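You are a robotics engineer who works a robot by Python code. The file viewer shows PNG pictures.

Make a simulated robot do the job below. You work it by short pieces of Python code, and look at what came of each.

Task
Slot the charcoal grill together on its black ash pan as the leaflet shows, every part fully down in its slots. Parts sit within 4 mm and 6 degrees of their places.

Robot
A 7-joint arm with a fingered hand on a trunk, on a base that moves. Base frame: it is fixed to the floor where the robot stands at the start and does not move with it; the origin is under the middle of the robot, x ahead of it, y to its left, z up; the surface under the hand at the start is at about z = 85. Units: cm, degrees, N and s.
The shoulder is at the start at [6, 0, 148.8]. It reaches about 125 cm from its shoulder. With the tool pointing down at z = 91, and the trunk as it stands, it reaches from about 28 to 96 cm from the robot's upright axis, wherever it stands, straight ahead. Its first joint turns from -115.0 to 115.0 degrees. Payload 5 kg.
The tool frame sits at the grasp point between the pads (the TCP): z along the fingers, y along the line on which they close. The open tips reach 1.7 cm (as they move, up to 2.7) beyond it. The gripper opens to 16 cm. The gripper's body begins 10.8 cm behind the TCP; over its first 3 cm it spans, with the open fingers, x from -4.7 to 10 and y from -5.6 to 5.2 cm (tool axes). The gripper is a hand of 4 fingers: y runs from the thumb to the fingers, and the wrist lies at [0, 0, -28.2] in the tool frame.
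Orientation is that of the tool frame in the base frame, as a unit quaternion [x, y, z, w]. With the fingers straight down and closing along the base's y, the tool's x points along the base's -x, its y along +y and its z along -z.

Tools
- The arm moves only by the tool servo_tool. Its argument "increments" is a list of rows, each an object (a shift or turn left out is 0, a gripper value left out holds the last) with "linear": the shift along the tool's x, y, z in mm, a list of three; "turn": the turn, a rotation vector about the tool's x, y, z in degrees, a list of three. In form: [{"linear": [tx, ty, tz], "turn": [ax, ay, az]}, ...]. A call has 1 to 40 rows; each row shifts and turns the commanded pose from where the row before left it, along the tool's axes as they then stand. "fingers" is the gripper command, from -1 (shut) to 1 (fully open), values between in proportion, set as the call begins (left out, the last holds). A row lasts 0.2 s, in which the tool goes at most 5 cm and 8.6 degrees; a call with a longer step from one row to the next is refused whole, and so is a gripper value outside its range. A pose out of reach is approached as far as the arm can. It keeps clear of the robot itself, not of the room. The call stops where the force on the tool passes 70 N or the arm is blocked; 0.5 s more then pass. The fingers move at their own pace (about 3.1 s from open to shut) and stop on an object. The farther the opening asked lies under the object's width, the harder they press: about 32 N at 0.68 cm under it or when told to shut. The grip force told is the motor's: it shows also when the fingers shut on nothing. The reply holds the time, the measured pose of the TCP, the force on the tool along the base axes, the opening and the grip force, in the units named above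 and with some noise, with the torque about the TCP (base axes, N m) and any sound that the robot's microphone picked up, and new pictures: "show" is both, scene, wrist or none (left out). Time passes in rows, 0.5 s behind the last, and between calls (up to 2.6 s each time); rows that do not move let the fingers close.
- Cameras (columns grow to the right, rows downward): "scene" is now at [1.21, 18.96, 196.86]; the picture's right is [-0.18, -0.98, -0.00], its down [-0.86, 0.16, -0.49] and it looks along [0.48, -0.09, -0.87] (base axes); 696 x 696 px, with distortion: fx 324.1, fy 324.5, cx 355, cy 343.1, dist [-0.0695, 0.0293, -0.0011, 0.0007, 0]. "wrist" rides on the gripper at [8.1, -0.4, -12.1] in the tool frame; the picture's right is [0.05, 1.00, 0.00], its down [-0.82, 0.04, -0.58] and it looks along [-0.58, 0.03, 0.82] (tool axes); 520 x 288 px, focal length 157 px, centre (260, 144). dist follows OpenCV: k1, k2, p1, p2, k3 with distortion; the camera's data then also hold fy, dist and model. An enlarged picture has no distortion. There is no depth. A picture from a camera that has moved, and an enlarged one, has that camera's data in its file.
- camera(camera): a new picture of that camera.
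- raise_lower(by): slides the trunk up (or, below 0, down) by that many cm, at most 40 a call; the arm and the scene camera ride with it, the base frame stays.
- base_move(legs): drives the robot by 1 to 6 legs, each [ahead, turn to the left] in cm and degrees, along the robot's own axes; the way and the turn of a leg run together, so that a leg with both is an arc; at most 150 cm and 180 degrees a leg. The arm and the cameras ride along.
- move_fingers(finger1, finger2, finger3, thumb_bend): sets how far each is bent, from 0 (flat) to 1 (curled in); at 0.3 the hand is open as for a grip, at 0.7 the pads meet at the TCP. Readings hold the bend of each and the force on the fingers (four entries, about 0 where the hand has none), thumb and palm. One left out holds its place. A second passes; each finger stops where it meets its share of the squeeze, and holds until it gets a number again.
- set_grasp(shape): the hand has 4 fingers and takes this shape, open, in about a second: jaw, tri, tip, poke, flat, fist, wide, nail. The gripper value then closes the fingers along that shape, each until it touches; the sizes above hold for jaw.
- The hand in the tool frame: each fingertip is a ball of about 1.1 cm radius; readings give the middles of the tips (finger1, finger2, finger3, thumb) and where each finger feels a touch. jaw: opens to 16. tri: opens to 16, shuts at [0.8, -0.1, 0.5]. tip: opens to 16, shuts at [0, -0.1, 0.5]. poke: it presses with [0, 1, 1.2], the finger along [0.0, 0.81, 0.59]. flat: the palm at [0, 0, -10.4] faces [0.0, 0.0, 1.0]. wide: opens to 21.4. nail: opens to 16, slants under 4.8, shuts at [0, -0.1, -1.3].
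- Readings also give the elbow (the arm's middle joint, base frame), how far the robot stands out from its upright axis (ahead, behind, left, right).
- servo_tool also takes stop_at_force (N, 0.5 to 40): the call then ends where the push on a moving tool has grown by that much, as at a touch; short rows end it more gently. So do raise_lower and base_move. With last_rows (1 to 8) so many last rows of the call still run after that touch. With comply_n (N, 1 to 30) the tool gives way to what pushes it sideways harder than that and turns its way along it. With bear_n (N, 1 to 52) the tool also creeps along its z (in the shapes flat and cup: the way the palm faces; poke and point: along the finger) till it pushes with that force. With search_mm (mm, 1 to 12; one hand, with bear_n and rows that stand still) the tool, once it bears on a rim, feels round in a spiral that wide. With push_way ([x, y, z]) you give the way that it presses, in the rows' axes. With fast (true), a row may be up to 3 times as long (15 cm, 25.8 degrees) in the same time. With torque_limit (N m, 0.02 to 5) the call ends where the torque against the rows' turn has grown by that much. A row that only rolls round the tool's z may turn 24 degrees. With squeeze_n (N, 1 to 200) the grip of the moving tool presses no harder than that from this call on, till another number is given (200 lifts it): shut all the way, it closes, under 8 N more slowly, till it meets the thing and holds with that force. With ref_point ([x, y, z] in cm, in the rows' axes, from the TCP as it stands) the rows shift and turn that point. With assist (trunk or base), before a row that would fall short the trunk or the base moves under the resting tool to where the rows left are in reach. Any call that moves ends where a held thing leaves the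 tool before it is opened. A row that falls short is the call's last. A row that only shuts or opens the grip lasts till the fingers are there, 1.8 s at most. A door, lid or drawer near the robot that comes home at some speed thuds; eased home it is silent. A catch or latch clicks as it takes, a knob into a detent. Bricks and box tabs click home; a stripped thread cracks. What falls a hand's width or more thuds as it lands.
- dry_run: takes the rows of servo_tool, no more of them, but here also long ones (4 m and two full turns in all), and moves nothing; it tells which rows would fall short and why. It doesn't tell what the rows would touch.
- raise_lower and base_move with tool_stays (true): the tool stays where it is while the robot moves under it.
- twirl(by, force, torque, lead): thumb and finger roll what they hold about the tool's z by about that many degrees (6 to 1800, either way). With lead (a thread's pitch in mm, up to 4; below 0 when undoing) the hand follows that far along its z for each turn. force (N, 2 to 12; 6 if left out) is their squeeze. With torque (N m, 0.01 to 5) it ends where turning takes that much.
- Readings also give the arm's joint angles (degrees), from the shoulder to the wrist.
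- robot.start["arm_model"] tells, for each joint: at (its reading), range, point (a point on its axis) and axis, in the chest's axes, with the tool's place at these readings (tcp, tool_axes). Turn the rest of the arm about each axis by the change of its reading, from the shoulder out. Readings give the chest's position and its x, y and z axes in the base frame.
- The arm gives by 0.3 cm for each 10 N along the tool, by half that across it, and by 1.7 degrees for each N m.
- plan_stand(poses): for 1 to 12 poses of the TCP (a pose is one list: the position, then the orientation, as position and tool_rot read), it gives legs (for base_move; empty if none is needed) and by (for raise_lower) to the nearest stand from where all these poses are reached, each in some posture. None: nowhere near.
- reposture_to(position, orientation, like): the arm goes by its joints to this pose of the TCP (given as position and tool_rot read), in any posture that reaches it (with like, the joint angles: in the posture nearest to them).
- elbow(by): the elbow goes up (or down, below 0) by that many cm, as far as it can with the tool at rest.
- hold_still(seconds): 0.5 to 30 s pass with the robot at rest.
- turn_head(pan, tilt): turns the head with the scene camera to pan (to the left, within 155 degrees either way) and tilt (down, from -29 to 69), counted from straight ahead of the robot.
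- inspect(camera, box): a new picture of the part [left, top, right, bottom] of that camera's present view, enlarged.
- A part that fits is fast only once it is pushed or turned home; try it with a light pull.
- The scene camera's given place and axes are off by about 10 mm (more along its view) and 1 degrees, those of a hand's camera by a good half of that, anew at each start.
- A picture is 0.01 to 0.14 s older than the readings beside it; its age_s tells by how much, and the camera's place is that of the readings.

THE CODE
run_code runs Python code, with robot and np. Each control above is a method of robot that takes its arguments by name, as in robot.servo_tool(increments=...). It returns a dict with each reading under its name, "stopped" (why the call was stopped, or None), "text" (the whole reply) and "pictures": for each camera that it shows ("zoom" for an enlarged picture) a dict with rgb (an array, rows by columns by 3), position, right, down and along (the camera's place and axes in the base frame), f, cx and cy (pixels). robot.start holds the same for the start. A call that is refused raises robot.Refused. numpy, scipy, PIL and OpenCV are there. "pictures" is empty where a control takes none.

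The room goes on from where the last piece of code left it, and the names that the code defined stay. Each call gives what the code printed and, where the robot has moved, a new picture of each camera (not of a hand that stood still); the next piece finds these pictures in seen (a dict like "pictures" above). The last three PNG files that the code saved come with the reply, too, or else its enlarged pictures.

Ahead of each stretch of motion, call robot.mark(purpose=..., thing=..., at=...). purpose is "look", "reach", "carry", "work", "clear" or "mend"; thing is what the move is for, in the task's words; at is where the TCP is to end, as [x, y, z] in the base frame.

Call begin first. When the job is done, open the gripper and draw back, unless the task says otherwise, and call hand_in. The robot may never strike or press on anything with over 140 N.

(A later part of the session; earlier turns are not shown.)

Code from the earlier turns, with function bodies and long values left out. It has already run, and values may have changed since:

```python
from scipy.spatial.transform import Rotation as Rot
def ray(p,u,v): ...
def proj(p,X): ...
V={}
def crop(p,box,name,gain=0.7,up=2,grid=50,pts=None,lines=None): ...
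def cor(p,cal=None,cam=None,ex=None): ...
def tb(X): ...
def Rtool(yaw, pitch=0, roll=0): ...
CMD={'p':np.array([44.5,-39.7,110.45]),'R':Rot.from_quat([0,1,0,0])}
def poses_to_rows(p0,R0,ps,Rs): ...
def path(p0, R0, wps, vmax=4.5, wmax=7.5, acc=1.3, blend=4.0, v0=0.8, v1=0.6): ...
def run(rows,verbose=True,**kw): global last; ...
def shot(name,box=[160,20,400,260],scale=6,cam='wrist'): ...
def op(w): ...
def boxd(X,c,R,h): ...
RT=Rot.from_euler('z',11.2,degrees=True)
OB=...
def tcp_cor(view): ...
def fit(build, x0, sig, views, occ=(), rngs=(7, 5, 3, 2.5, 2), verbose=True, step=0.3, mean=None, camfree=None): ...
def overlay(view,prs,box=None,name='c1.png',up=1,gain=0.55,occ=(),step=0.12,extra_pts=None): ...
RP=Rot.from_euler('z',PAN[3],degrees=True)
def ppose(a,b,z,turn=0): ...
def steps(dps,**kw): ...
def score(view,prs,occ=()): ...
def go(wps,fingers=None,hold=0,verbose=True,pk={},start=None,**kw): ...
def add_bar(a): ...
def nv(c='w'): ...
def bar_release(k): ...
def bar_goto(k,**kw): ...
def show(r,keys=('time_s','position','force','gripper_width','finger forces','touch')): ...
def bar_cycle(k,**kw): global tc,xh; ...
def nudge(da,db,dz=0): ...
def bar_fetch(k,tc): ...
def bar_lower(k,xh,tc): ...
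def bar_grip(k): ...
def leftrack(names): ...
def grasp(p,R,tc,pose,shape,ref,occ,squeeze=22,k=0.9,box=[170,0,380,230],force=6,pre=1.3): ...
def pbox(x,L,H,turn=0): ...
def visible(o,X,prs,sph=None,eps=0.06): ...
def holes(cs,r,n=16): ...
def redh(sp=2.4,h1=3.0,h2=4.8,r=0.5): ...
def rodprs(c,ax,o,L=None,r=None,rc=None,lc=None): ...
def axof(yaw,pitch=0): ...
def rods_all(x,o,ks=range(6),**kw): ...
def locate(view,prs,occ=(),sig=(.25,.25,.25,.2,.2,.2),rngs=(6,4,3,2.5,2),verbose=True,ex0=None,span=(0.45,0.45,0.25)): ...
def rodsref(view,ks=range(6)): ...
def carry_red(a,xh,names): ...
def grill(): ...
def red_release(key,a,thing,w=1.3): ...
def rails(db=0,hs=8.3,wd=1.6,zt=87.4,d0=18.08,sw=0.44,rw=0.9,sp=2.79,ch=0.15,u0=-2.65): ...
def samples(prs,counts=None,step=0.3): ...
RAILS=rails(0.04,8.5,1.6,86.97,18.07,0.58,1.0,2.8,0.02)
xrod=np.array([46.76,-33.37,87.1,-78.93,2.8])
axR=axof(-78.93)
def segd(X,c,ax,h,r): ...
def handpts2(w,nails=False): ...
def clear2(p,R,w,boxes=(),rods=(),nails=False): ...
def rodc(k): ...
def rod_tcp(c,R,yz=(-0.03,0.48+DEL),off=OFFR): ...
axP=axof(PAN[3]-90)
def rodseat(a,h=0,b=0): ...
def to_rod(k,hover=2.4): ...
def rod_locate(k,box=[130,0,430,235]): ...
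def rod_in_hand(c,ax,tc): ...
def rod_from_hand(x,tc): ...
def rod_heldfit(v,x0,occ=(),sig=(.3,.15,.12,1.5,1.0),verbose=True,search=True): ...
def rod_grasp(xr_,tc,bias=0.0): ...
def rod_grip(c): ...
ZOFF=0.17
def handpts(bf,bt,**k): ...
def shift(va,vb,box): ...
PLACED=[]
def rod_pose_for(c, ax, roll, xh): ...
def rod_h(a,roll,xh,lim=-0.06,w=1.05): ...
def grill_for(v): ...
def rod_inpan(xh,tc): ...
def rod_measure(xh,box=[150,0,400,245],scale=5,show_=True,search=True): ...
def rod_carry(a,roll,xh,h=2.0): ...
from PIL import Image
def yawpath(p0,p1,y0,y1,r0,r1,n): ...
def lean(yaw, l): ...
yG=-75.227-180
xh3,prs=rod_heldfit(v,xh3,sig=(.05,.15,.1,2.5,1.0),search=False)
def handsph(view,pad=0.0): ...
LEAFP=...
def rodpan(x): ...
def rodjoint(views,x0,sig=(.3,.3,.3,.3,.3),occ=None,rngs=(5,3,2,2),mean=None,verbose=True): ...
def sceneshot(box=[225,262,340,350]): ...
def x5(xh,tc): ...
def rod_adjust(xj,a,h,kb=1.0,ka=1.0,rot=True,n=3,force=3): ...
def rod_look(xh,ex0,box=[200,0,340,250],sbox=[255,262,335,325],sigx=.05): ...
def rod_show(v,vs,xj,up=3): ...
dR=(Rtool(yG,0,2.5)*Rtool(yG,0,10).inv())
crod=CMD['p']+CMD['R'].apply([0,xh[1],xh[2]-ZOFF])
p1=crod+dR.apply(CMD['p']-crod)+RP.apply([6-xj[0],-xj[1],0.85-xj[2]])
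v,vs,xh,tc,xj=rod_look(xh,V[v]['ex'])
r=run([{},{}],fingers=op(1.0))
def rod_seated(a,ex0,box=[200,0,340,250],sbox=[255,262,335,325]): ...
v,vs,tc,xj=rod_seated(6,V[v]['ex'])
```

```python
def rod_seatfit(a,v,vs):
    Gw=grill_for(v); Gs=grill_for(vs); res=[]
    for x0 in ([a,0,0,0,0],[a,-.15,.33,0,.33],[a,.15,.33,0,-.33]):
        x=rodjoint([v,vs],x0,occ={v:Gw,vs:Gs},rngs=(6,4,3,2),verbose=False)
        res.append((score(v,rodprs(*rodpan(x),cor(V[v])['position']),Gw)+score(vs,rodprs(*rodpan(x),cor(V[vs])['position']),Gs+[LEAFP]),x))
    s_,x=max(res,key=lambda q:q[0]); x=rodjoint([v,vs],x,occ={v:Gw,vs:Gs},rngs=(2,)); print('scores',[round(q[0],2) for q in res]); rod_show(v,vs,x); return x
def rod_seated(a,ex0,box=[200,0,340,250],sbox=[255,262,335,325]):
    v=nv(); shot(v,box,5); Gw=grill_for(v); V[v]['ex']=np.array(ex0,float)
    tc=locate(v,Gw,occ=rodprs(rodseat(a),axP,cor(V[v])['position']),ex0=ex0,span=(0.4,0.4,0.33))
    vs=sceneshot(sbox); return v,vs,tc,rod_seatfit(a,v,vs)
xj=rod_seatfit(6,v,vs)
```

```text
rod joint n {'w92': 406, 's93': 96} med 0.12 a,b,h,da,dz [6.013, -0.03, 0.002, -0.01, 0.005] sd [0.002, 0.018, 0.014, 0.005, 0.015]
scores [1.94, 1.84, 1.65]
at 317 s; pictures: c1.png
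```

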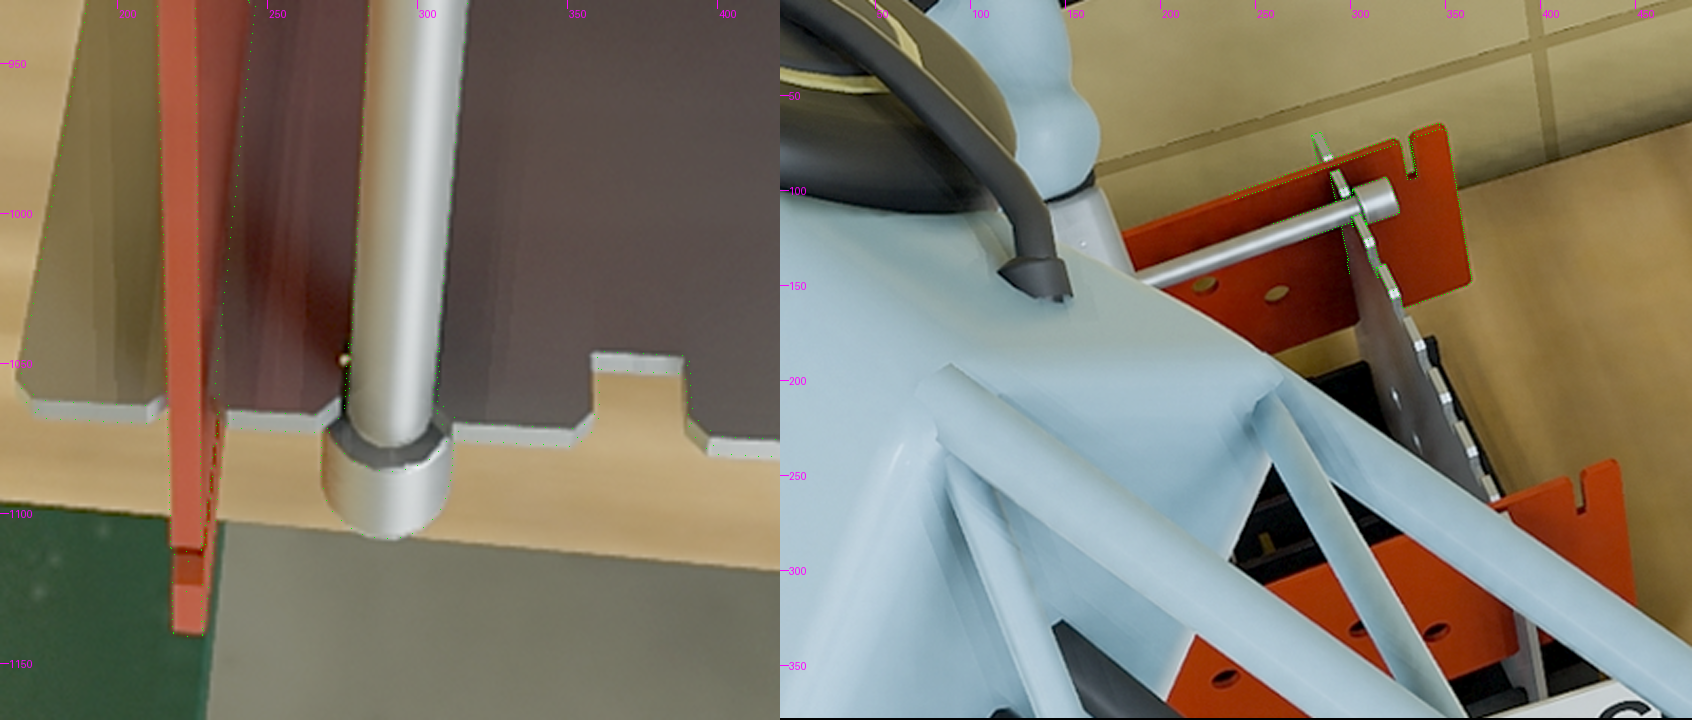

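```python
PLACED.append(6.0)
def toolpt(view,u,vv,x):
    w=cor(V[view]); p_,R_=tcp_cor(view); o,d=ray(w,u,vv); o=R_.inv().apply(o-p_); d=R_.inv().apply(d); q=o+d*(x-o[0])/d[0]; q[2]-=ZOFF; return q
print('thumb DIP',toolpt('w80',120,852,1.5),'finger DIP',toolpt('w80',783,885,1.2),'thumb PIP',toolpt('w79',180,862,1.7),'finger PIP',toolpt('w79',1262,907,1.3))
print('tips',V['w80']['rd']['fingertips'])
```

```text
thumb DIP [ 1.5  -4.32 -2.4 ] finger DIP [ 1.2   4.32 -2.18] thumb PIP [ 1.7  -6.46 -5.83] finger PIP [ 1.3   6.42 -5.65]
tips [[2.95, 12.5, -1.47], [0.04, 1.96, -1.24], [-3.0, 12.46, -1.49], [0.0, -2.12, -1.41]]
at 317 s; pictures: none, as the robot has not moved
```

```python
def nailpts(w,outer=(12.5,-1.47)):
    d=(1.77-w)/2; P=[];Rr=[]
    F=np.array([(3,-11.2),(6.42-d*.5,-5.65),(4.32-d*.9,-2.18),(1.96-d,-1.22)]); T=np.array([(-4,-11.2),(-6.46+d*.5,-5.83),(-4.32+d*.9,-2.4),(-2.12+d*.85,-1.41)])
    O=np.array([(3,-11.2),(3+(outer[0]-3)*.45,-11.2+(outer[1]+11.2)*.45),(3+(outer[0]-3)*.8,-11.2+(outer[1]+11.2)*.79),outer])
    for x,C,rl,rj in ((0,F,(1.3,1.2,1.08),(1.45,1.3)),(0,T,(1.6,1.45,1.32),(1.75,1.5)),(3,O,(1.3,1.2,1.08),(1.45,1.3)),(-3,O,(1.3,1.2,1.08),(1.45,1.3))):
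        for j in range(3):
            for s_ in np.linspace(0,1,9): q=C[j]+(C[j+1]-C[j])*s_; P.append([x,*q]); Rr.append(rl[j])
        for j in (1,2): P.append([x,*C[j]]); Rr.append(rj[j-1])
        ax=C[3]-C[2]; ax/=np.linalg.norm(ax); do=np.array([ax[1],-ax[0]])*(1 if C is not T else -1); sc=rl[2]/1.08
        q=C[3]+sc*(ax*0.95+do*0.8); P.append([x,*q]); Rr.append(0.1)
    for x in (-2.7,0,2.7):
        for y in (-3.4,0,3.4):
            for z in (-12.5,-15): P.append([x,y,z]); Rr.append(2.3)
    P.append([8.5,-0.8,-13]); Rr.append(2.4)
    for z in (-19,-23,-28): P.append([0,0,z]); Rr.append(4.5 if z>-20 else 6)
    P=np.array(P); P[:,2]+=ZOFF; return P,np.array(Rr)
OB['wall']=(RT.apply([112.8,0,110]),RT,np.array([10,200,100.]))
def nclear(p,R,w,boxes=(),rods=(),**k):
    P,Rr=nailpts(w,**k); X=p+R.apply(P); out={n:round(float((boxd(X,*OB[n])-Rr).min()),2) for n in boxes}
    for i,(c,ax) in enumerate(rods): out['rod%d'%i]=round(float((segd(X,c,ax,14,0.4)-Rr).min()),2)
    out['low']=round(float((X[:,2]-Rr).min()),2); return out
def npath(wps,pk,w,boxes,rods=(),**k):
    ps,Rs=path(CMD['p'],CMD['R'],wps,**pk); prev=CMD['p']; c=[]
    for p,R in zip(ps,Rs): c+=[nclear((p+prev)/2,R,w,boxes,rods,**k),nclear(p,R,w,boxes,rods,**k)]; prev=p
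    out={n:min(x[n] for x in c) for n in c[0]}; print('rows',len(ps),out); return out,poses_to_rows(CMD['p'],CMD['R'],ps,Rs)
NG=np.array([0,-0.08,-0.42])
def ngrip(c,roll=-12): R=Rtool(-78.93,0,roll); return c-R.apply(NG),R
for roll in (-8,-10,-12,-15,-18):
    p,R=ngrip(rodc(1),roll); print(roll,[nclear(p,R,w_,['baseR'],[(rodc(1),axR),(rodc(2),axR)]) for w_ in (1.4,0.3)])
for a,nb in ((3.6,[6]),(1.2,[3.6,6]),(-1.2,[1.2,6]),(-3.6,[-1.2,6]),(-6,[-3.6,6])):
    for roll in (0,-5,-10,-15,-20):
        R=Rtool(-75.227,0,roll); hs=[]
        for h in np.arange(0,1.6,0.05):
            p=rodseat(a,h)-R.apply([0,-0.17,-0.15])
            m=min(min(v_ for k_,v_ in nclear(p,R,w_,['RWF','RWN'],[(rodseat(b_),axP) for b_ in nb]).items() if k_!='low') for w_ in (0.03,1.0))
            if m>0.1: break
        print('a',a,'roll',roll,'h %.2f'%h,'wall',nclear(p,R,1.0,['wall','leaf']),end=' | ')
    print()
```

```text
-8 [{'baseR': 1.06, 'rod0': 0.33, 'rod1': -0.18, 'low': 86.29}, {'baseR': 1.12, 'rod0': -0.08, 'rod1': 0.01, 'low': 86.35}]
-10 [{'baseR': 1.02, 'rod0': 0.33, 'rod1': -0.1, 'low': 86.25}, {'baseR': 1.09, 'rod0': -0.08, 'rod1': 0.09, 'low': 86.32}]
-12 [{'baseR': 0.96, 'rod0': 0.33, 'rod1': -0.02, 'low': 86.19}, {'baseR': 1.06, 'rod0': -0.08, 'rod1': 0.18, 'low': 86.29}]
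-15 [{'baseR': 0.85, 'rod0': 0.33, 'rod1': 0.09, 'low': 86.08}, {'baseR': 0.98, 'rod0': -0.08, 'rod1': 0.3, 'low': 86.21}]
-18 [{'baseR': 0.75, 'rod0': 0.33, 'rod1': 0.21, 'low': 85.98}, {'baseR': 0.89, 'rod0': -0.08, 'rod1': 0.41, 'low': 86.12}]
a 3.6 roll 0 h 0.55 wall {'wall': 2.63, 'leaf': 18.23, 'low': 99.27} | a 3.6 roll -5 h 0.40 wall {'wall': 2.77, 'leaf': 18.03, 'low': 99.04} | a 3.6 roll -10 h 0.20 wall {'wall': 3.01, 'leaf': 17.16, 'low': 98.76} | a 3.6 roll -15 h 0.00 wall {'wall': 3.36, 'leaf': 15.7, 'low': 98.41} | a 3.6 roll -20 h 0.00 wall {'wall': 3.8, 'leaf': 13.75, 'low': 98.25} | 
a 1.2 roll 0 h 0.55 wall {'wall': 5.02, 'leaf': 15.96, 'low': 99.27} | a 1.2 roll -5 h 0.40 wall {'wall': 5.16, 'leaf': 15.8, 'low': 99.04} | a 1.2 roll -10 h 0.20 wall {'wall': 5.41, 'leaf': 14.78, 'low': 98.76} | a 1.2 roll -15 h 0.00 wall {'wall': 5.75, 'leaf': 13.53, 'low': 98.41} | a 1.2 roll -20 h 0.00 wall {'wall': 6.2, 'leaf': 11.67, 'low': 98.25} | 
a -1.2 roll 0 h 0.55 wall {'wall': 7.42, 'leaf': 13.74, 'low': 99.27} | a -1.2 roll -5 h 0.40 wall {'wall': 7.56, 'leaf': 13.6, 'low': 99.04} | a -1.2 roll -10 h 0.20 wall {'wall': 7.8, 'leaf': 12.4, 'low': 98.76} | a -1.2 roll -15 h 0.00 wall {'wall': 8.15, 'leaf': 11.14, 'low': 98.41} | a -1.2 roll -20 h 0.10 wall {'wall': 8.59, 'leaf': 9.73, 'low': 98.35} | 
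a -3.6 roll 0 h 0.55 wall {'wall': 9.81, 'leaf': 11.59, 'low': 99.27} | a -3.6 roll -5 h 0.40 wall {'wall': 9.95, 'leaf': 11.33, 'low': 99.04} | a -3.6 roll -10 h 0.65 wall {'wall': 10.2, 'leaf': 10.11, 'low': 99.21} | a -3.6 roll -15 h 1.00 wall {'wall': 10.54, 'leaf': 8.91, 'low': 99.41} | a -3.6 roll -20 h 1.40 wall {'wall': 10.99, 'leaf': 7.76, 'low': 99.65} | 
a -6 roll 0 h 0.80 wall {'wall': 12.21, 'leaf': 9.38, 'low': 99.52} | a -6 roll -5 h 0.90 wall {'wall': 12.35, 'leaf': 8.91, 'low': 99.54} | a -6 roll -10 h 1.10 wall {'wall': 12.59, 'leaf': 7.89, 'low': 99.66} | a -6 roll -15 h 1.25 wall {'wall': 12.94, 'leaf': 6.65, 'low': 99.66} | a -6 roll -20 h 1.40 wall {'wall': 13.39, 'leaf': 5.43, 'low': 99.65} |
at 317 s; pictures: none, as the robot has not moved
```

```python
RROLL=-18
def to_rodN(k,hover=2.2,flip=False):
    p,R=ngrip(rodc(k),RROLL); up=R.apply([0,0,-1]); P=CMD['p']; d0=tb(P)[0]
    P1=np.array([P[0],P[1],103.0])
    if flip: mid=[(P1,CMD['R']),(RT.apply([82,2,105]),Rtool(-205,0,0)),(RT.apply([78,-18,104.5]),Rtool(-160,0,0)),(RT.apply([73,-41,101]),lean(-115,8))]
    else: mid=[(P1,CMD['R']),(RT.apply([max(d0-2,76),-2,103.5]),Rtool(-77,0,-12)),(RT.apply([73,-41,100]),Rtool(-78.9,0,-15))]
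    wps=mid+[(p+up*(hover+4)+[0,0,0.5],R),(p+up*hover,R)]
    pk=dict(vmax=4.6,wmax=8.2,acc=0.7,v0=0.5,v1=0.3,blend=[1.6,8,8,9,2.2] if flip else [1.6,6,9,2.2])
    c,rows=npath(wps,pk,1.4,['leaf','RWN','RWF','EWR','baseR','wall'],[(rodc(j),axR) for j in range(k,6)]+[(rodseat(a),axP) for a in PLACED[-1:]])
    return wps,pk,c,rows,p
wps,pk,c,rows,p=to_rodN(1,flip=True); t=robot.dry_run(increments=rows)['text']; print(t[:200])
assert 'every row' in t and c['leaf']>2.5 and c['wall']>2 and c['EWR']>1
robot.mark(purpose='reach',thing='rod',at=[float(x) for x in p])
r=go(wps,fingers=op(1.4),pk=pk,hold=1); print(r['fingertips'],r['joint angles'],r['elbow'])
v=nv(); shot(v,[150,0,420,250],5); Image.fromarray(V[v]['rgb']).save('c1.png')
```

```text
rows 33 {'leaf': 5.05, 'RWN': 0.91, 'RWF': 0.97, 'EWR': 4.04, 'baseR': 2.84, 'wall': 6.66, 'rod0': 1.56, 'rod1': 2.3, 'rod2': 3.93, 'rod3': 5.71, 'rod4': 5.34, 'rod5': 1.26, 'low': 88.07}
every row is in reach
fingertips at the last pose, as now bent (base frame): [[59.5, -27.3, 94.1], [50.0, -32.2, 90.7], [60.5, -33.2, 94.1], [46.7, -32.9, 89.9]]
stopped: None | ypr [-79.16   0.06  17.41] | time_s 323.6 | position [49.12, -32.57, 89.24] | force [0.1, -0.1, 0.3] | gripper_width 1.33 | finger forces [0.0, 0.0, 0.0, 0.1, 0.1, 0.0]
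   cmd [ 49.04 -32.92  88.82] err [0.08 0.35 0.42] rot err [-0.05  0.6  -0.23]
[[2.99, 12.23, -1.39], [-0.03, 1.8, -1.19], [-2.94, 12.4, -1.45], [0.05, -2.02, -1.48]] [60.1, 71.9, 15.9, 115.1, -3.8, -13.4, -63.2] [31.54, -41.76, 161.08]
at 324 s; pictures: scene, wrist, c1.png
```

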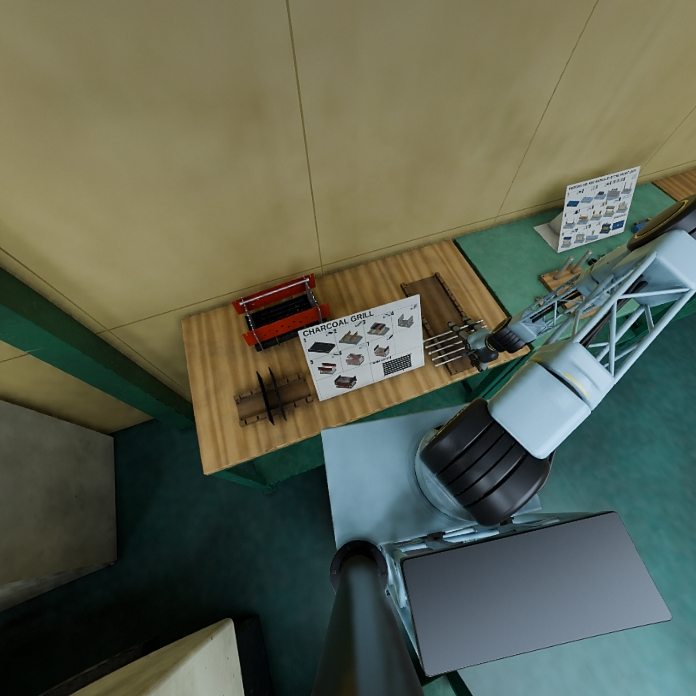

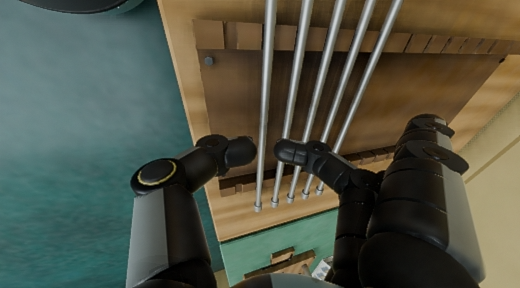

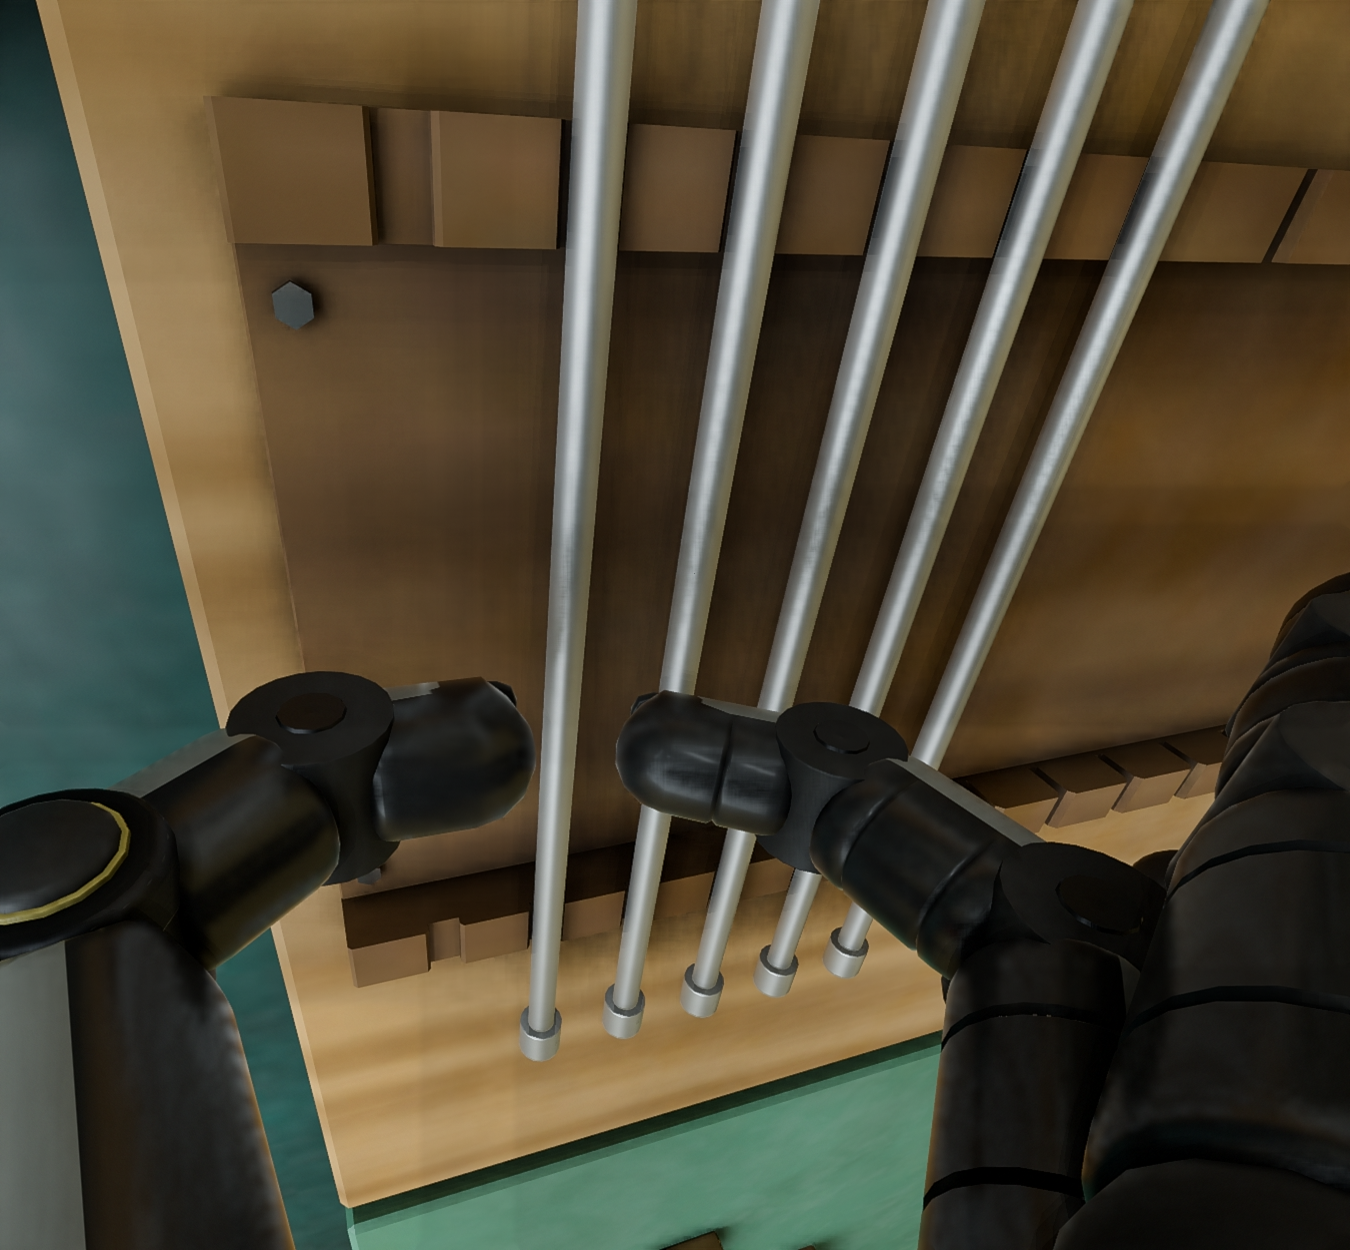

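```python
def rack_look(k,v=None,ex0=[-0.1,0.17,-0.06,-0.05,-0.1,0.],box=[150,0,420,250]):
    if v is None: v=nv(); shot(v,box,5)
    V[v]['ex']=np.array(ex0,float); o=cor(V[v])['position']; rr=rods_all(xrod,o,range(k,6))
    tc=locate(v,rr+RAILS,ex0=ex0,span=(0.5,0.5,0.42)); o=cor(V[v])['position']
    oth=rods_all(xrod,o,range(k+1,6)) if k<5 else []
    x=fit(lambda x:rodprs(x[:3],axof(x[3]),o),[*rodc(k),-78.93],[.1,.15,.05,.3],[v],occ=RAILS+oth,rngs=(9,6,4,3,2))
    prs=rodprs(x[:3],axof(x[3]),o); xh=rod_in_hand(x[:3],axof(x[3]),tc); print('rod score %.2f'%score(v,prs,RAILS),'shift',tb(x[:3]-rodc(k)),'in tool',xh)
    return v,tc,x,xh,prs+oth
v,tc,xr,xh,prs=rack_look(1,v)
overlay(v,prs+RAILS,box=[300,0,1100,1100],up=1.1,name='c1.png')
vs=sceneshot([225,262,340,350]); x_=rodjoint([vs],[6,0,0,0,0],sig=(.03,.3,.3,.03,.3),occ={vs:grill()})
overlay(vs,grill_for(vs),box=[0,0,690,400],up=2,name='c2.png',gain=0.7,occ=[LEAFP])
```

```text
n {'w94': 1222} med|r| 0.40 x [0.017, 0.239, -0.0, 0.069, 0.108, 0.096] sd [0.006, 0.008, 0.01, 0.022, 0.027, 0.014]
  score 0.83 tcp [ 48.9  -32.54  89.28] [-79.08   0.07  17.27] tcp-cmd [-0.14  0.38  0.46]
n {'w94': 181} med|r| 0.11 x [49.509, -32.809, 87.098, -78.994] sd [0.026, 0.066, 0.037, 0.023]
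rod score 0.99 shift [ 0.01  0.02 -0.  ] in tool [-0.38 -0.12  2.24 -0.1   0.04]
n {'s95': 2909} med|r| 0.35 x [-0.096, 0.02, 0.063, 0.008, -0.03, -0.03] sd [0.024, 0.032, 0.016, 0.009, 0.009, 0.018]
rod joint n {'s95': 530} med 0.10 a,b,h,da,dz [5.999, -0.005, -0.02, -0.0, -0.016] sd [0.028, 0.013, 0.034, 0.03, 0.037]
at 324 s; pictures: c1.png, c2.png
```

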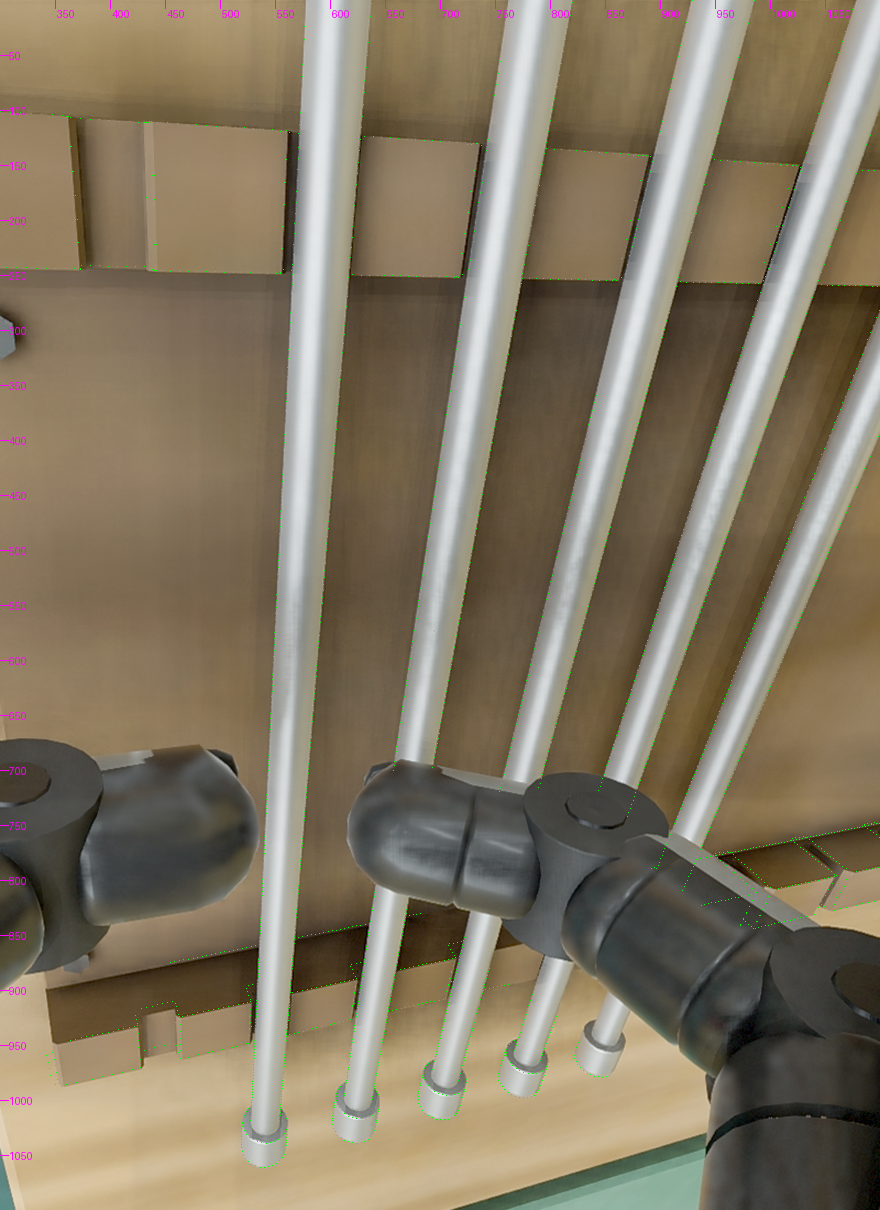

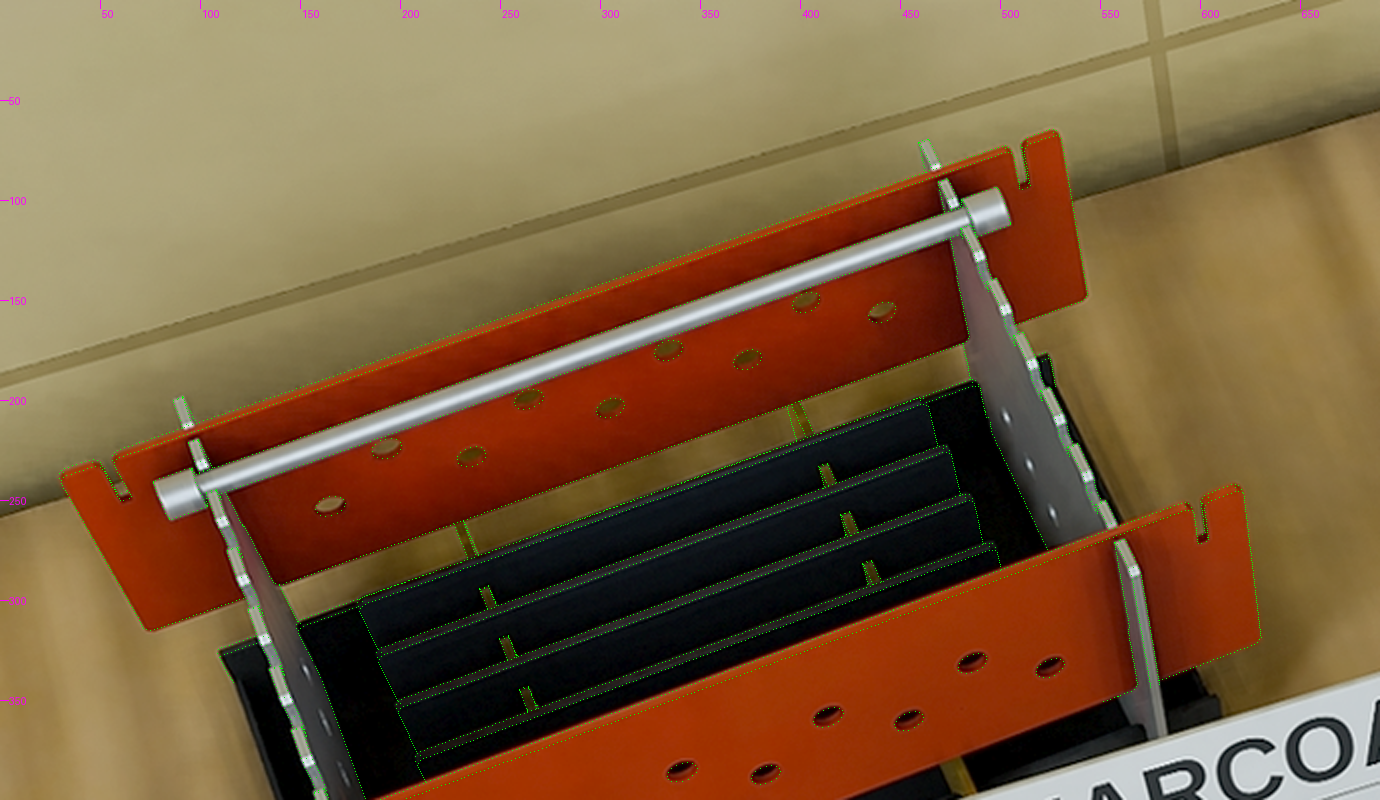

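```python
def rack_down(xh,tc,zt=-0.3,kx=0.9):
    d=tc[1].apply([xh[0]*kx,xh[1]-NG[1],xh[2]-zt]); d1=tc[1].apply([xh[0]*kx,xh[1]-NG[1],max(0,xh[2]-1.0)])
    wps=[(CMD['p']+d1,CMD['R']),(CMD['p']+d,CMD['R'])] if xh[2]>1.2 else [(CMD['p']+d,CMD['R'])]
    return go(wps,pk=dict(vmax=0.5,acc=0.2,v0=0.5,v1=0.25,blend=0.4),stop_at_force=4)
r=rack_down(xh,tc)
v,tc,xr,xh,prs=rack_look(1,ex0=V[v]['ex'],box=[200,0,400,250])
overlay(v,prs+RAILS,box=[0,550,800,1200],up=1.4,name='c1.png')
```

```text
stopped: None | ypr [-79.18  -0.1   17.39] | time_s 325.5 | position [49.73, -32.81, 86.67] | force [0.3, 0.3, 0.9] | gripper_width 1.33 | finger forces [0.0, 0.0, 0.0, 0.0, 0.0, 0.0]
   cmd [ 49.81 -33.12  86.38] err [-0.08  0.31  0.29] rot err [-0.21  0.58 -0.25]
n {'w96': 1002} med|r| 0.39 x [-0.05, 0.152, 0.031, 0.056, 0.05, 0.126] sd [0.005, 0.007, 0.01, 0.022, 0.03, 0.017]
  score 0.83 tcp [ 49.52 -32.84  86.85] [-79.06   0.05  17.27] tcp-cmd [-0.29  0.28  0.47]
n {'w96': 175} med|r| 0.11 x [49.512, -32.812, 87.092, -78.975] sd [0.026, 0.07, 0.033, 0.022]
rod score 0.99 shift [ 0.01  0.02 -0.01] in tool [ 0.03  0.07 -0.23 -0.1   0.02]
at 325 s; pictures: scene, wrist, c1.png
```

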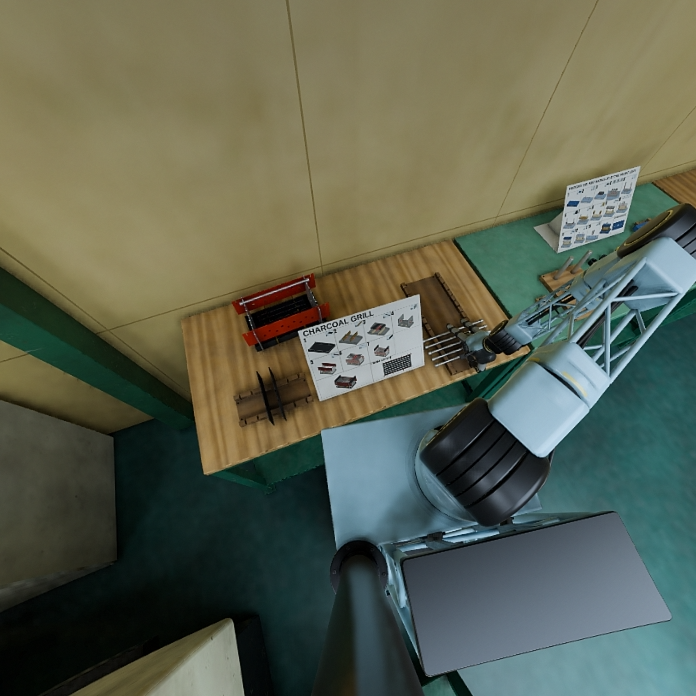

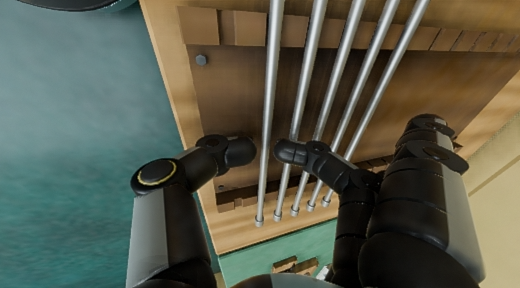

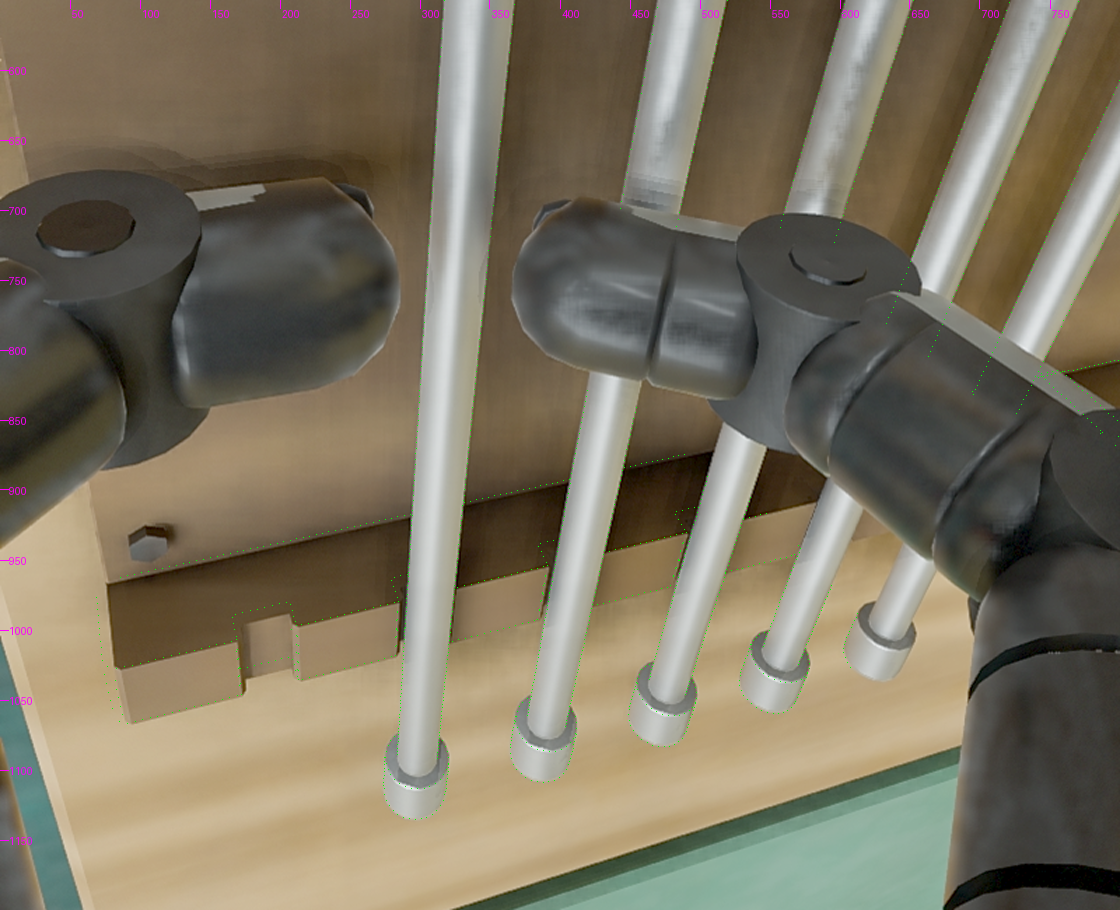

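```python
def rack_close(xh,tc,zt=-0.5):
    d=tc[1].apply([xh[0],xh[1]-NG[1],xh[2]-zt])
    if np.linalg.norm(d)>0.1:
        r=go([(CMD['p']+d,CMD['R'])],pk=dict(vmax=0.3,acc=0.2,v0=0.3,v1=0.25),stop_at_force=4)
    r=run([{}],fingers=-1,squeeze_n=5); print(r['fingertips'],r['gripper_force'])
    r=run([{},{}],fingers=-1,squeeze_n=20); print(r['fingertips'],r['gripper_force'],r['bend'])
rack_close(xh,tc)
v,tc,xr,xh,prs=rack_look(1,ex0=V[v]['ex'],box=[200,0,400,250])
crop(V[v],[160,620,480,880],'c1.png',gain=0.45,up=3)
```

```text
stopped: None | ypr [-79.16   0.06  17.41] | time_s 326.2 | position [49.77, -32.86, 86.56] | force [-0.6, -0.2, -0.4] | gripper_width 1.33 | finger forces [0.0, 0.0, 0.0, 0.1, 0.0, 0.0]
   cmd [ 50.02 -33.05  86.16] err [-0.25  0.19  0.4 ] rot err [-0.05  0.6  -0.23]
stopped: None | ypr [-79.18  -0.1   17.39] | time_s 328.2 | position [49.78, -32.85, 86.55] | force [0.2, -1.8, 3.4] | gripper_width 0.29 | finger forces [0.1, 4.0, 0.1, 0.1, 4.2, 0.0] | touch [None, [0.02, 0.28, -0.78], None, [0.05, -0.42, -0.77]]
[[3.0, 10.7, -0.08], [0.05, 1.13, -1.23], [-2.94, 10.09, 0.26], [0.02, -1.21, -1.52]] 4.7
stopped: None | ypr [-79.18  -0.1   17.39] | time_s 329.0 | position [49.78, -32.85, 86.56] | force [-0.1, -1.7, 3.8] | gripper_width 0.29 | finger forces [0.1, 3.7, 0.0, 0.0, 4.0, 0.0] | touch [None, [0.01, 0.38, -0.87], None, [-0.03, -0.39, -0.76]]
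[[3.0, 11.36, -0.6], [0.05, 1.13, -1.23], [-2.93, 11.3, -0.56], [0.02, -1.21, -1.52]] 4.7 [0.12, 0.74, 0.11, 0.86]
n {'w97': 931} med|r| 0.37 x [-0.067, 0.316, -0.058, 0.002, 0.076, 0.124] sd [0.006, 0.007, 0.012, 0.023, 0.038, 0.017]
  score 0.85 tcp [ 49.69 -32.78  86.68] [-79.09   0.01  17.27] tcp-cmd [-0.34  0.27  0.51]
n {'w97': 158} med|r| 0.15 x [49.514, -32.82, 87.091, -78.988] sd [0.026, 0.072, 0.033, 0.022]
rod score 0.99 shift [ 0.01  0.01 -0.01] in tool [-0.01 -0.05 -0.45 -0.1  -0.02]
at 329 s; pictures: scene, wrist, c1.png
```

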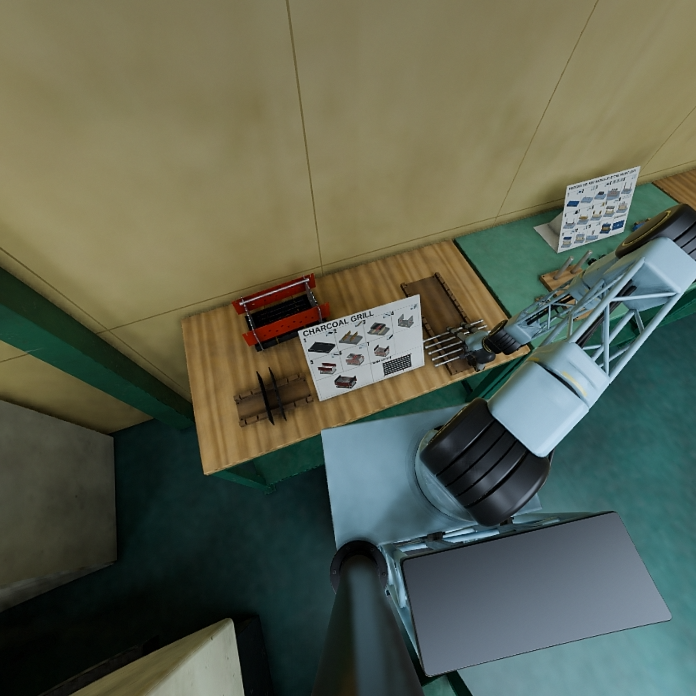

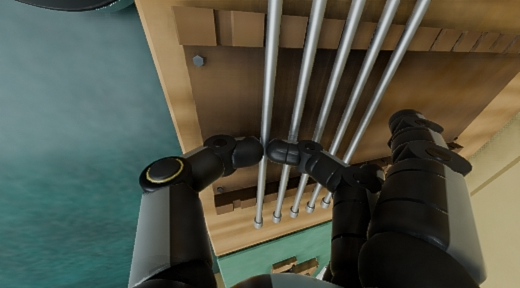

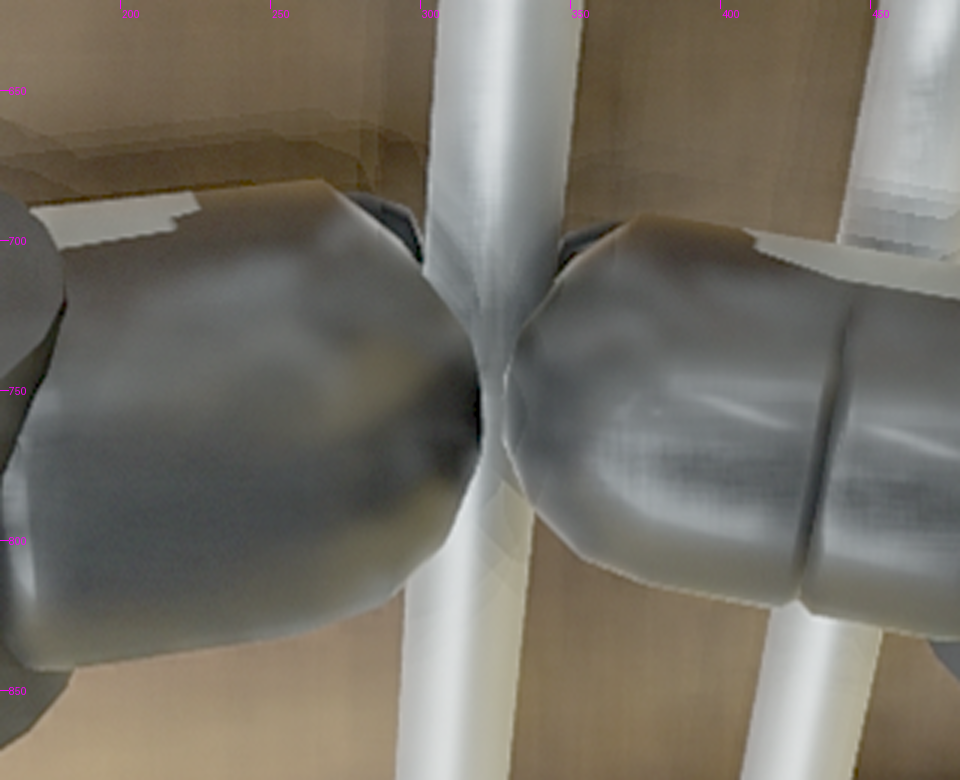

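```python
def rack_lift(xh,a):
    robot.mark(purpose='carry',thing='rod',at=[float(x) for x in rodseat(a)])
    r=steps([[0,0,z] for z in (0.2,0.2,0.3,0.5,0.6,0.5,0.3)]); print(r['fingertips'],r['gripper_force'],r['bend'])
    v=nv(); shot(v,[215,0,315,250],6); V[v]['ex']=np.array([-0.05,0.2,0,0,0.05,0.1])
    x2,prs=rod_heldfit(v,[xh[0],-0.12,-0.15,0,0],sig=(.05,.15,.2,2.5,2.5))
    I1=overlay(v,prs,box=[0,0,600,1500],up=0.6,name=None); I2=crop(V[v],[100,740,500,1100],None,gain=0.45,up=2.5)
    I=Image.new('RGB',(I1.width+I2.width,900)); I.paste(I1,(0,0)); I.paste(I2,(I1.width,0)); I.save('c1.png'); return v,x2
v,xh=rack_lift(xh,3.6)
```

```text
stopped: None | ypr [-79.18  -0.1   17.39] | time_s 331.0 | position [49.9, -32.68, 88.98] | force [0.1, 1.1, -1.1] | gripper_width 0.0 | finger forces [0.1, 11.5, 0.1, 0.0, 11.9, 0.1] | touch [None, [-0.04, 0.23, -0.32], None, [0.0, -0.44, -0.25]]
[[3.0, 10.47, -0.11], [0.06, 0.91, -1.09], [-2.96, 10.46, -0.15], [0.02, -1.3, -1.37]] 16.4 [0.19, 0.74, 0.19, 0.85]
n {'w98': 158} med|r| 0.11 x [-0.008, -0.11, -0.107, -0.097, 0.288] sd [0.049, 0.004, 0.045, 0.022, 0.213]
  rod scores [0.98, 0.98, 0.98, 0.98]
at 331 s; pictures: scene, wrist, c1.png
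```

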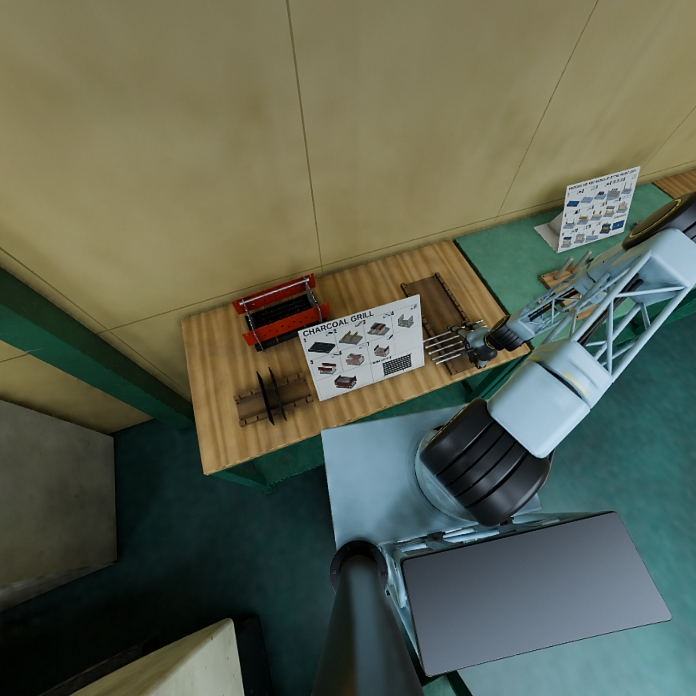

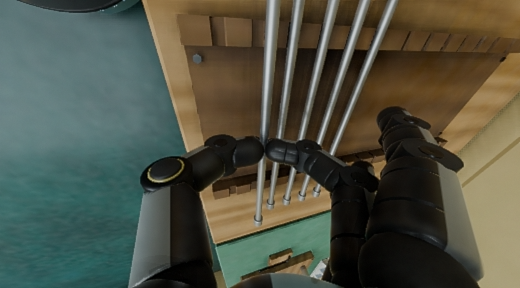

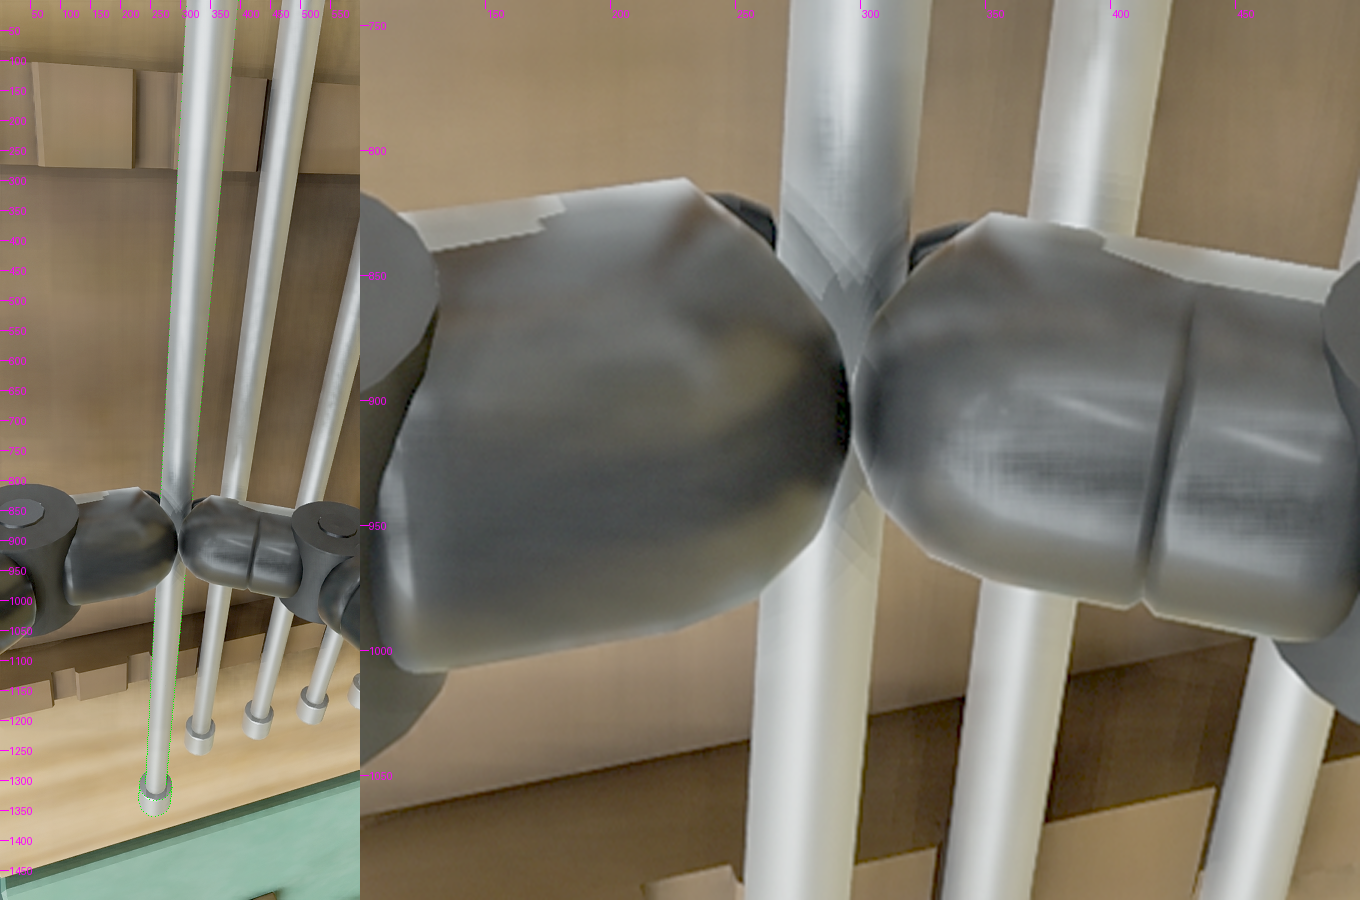

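```python
def ncarry(a,roll,xh,h=1.7,bias=np.zeros(3),vmax=3.3,doit=True):
    P=CMD['p']; d0=tb(P)[0]; Rg=Rtool(-75.227,0,roll); tgt=rodseat(a,h)-Rg.apply(xh[:3])-bias
    zt=102.3; rm=(RROLL+roll)/2
    wps=[(P+[0,0,1.2],CMD['R']),(RT.apply([max(d0+8,68),-41.5,98.5]),CMD['R']),(RT.apply([max(74,tb(tgt)[0]-3),-33,101.5]),Rtool(-77.5,0,rm)),(ppose(a,-30,zt-84.92)[0],Rtool(-75.6,0,(rm+roll)/2)),(ppose(a,-2.5,zt-84.92)[0],Rg),(tgt,Rg)]
    pk=dict(vmax=vmax,wmax=5,acc=0.35,v0=0.6,v1=0.3,blend=[1.0,8,9,6,1.2])
    c,rows=npath(wps,pk,0.03,['leaf','RWF','RWN','EWR','EWL','wall'],[(rodseat(b_),axP) for b_ in PLACED],outer=(9.5,0.5))
    ps,Rs=path(CMD['p'],CMD['R'],wps,**pk); m={n:99 for n in ('leaf','RWF','RWN','EWR','EWL')}
    for i in range(len(ps)-1):
        for t in (0,0.5):
            cc,ax=rod_from_hand(xh,(ps[i]*(1-t)+ps[i+1]*t,Rs[i])); X=cc+np.outer(np.linspace(-14,14,57),ax)
            for n in m: m[n]=min(m[n],round(float(boxd(X,*OB[n]).min()-0.64),2))
    print('rod clearance',m)
    if not doit: return
    assert c['leaf']>2.5 and m['leaf']>2.5 and min(m.values())>0.5 and min(c.values())>0.5 and len(rows)<=40
    r=go(wps,pk=pk,hold=1 if len(rows)<40 else 0); print(r['fingertips'],r['gripper_force'],r['bend']); return r
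ncarry(3.6,-15,xh,doit=False)
```

```text
rows 39 {'leaf': 4.98, 'RWF': 2.87, 'RWN': 4.84, 'EWR': 2.31, 'EWL': 9.37, 'wall': 4.39, 'rod0': 1.8, 'low': 88.58}
rod clearance {'leaf': 2.25, 'RWF': 3.75, 'RWN': 10.34, 'EWR': 0.82, 'EWL': 0.73}
at 331 s; pictures: none, as the robot has not moved
```

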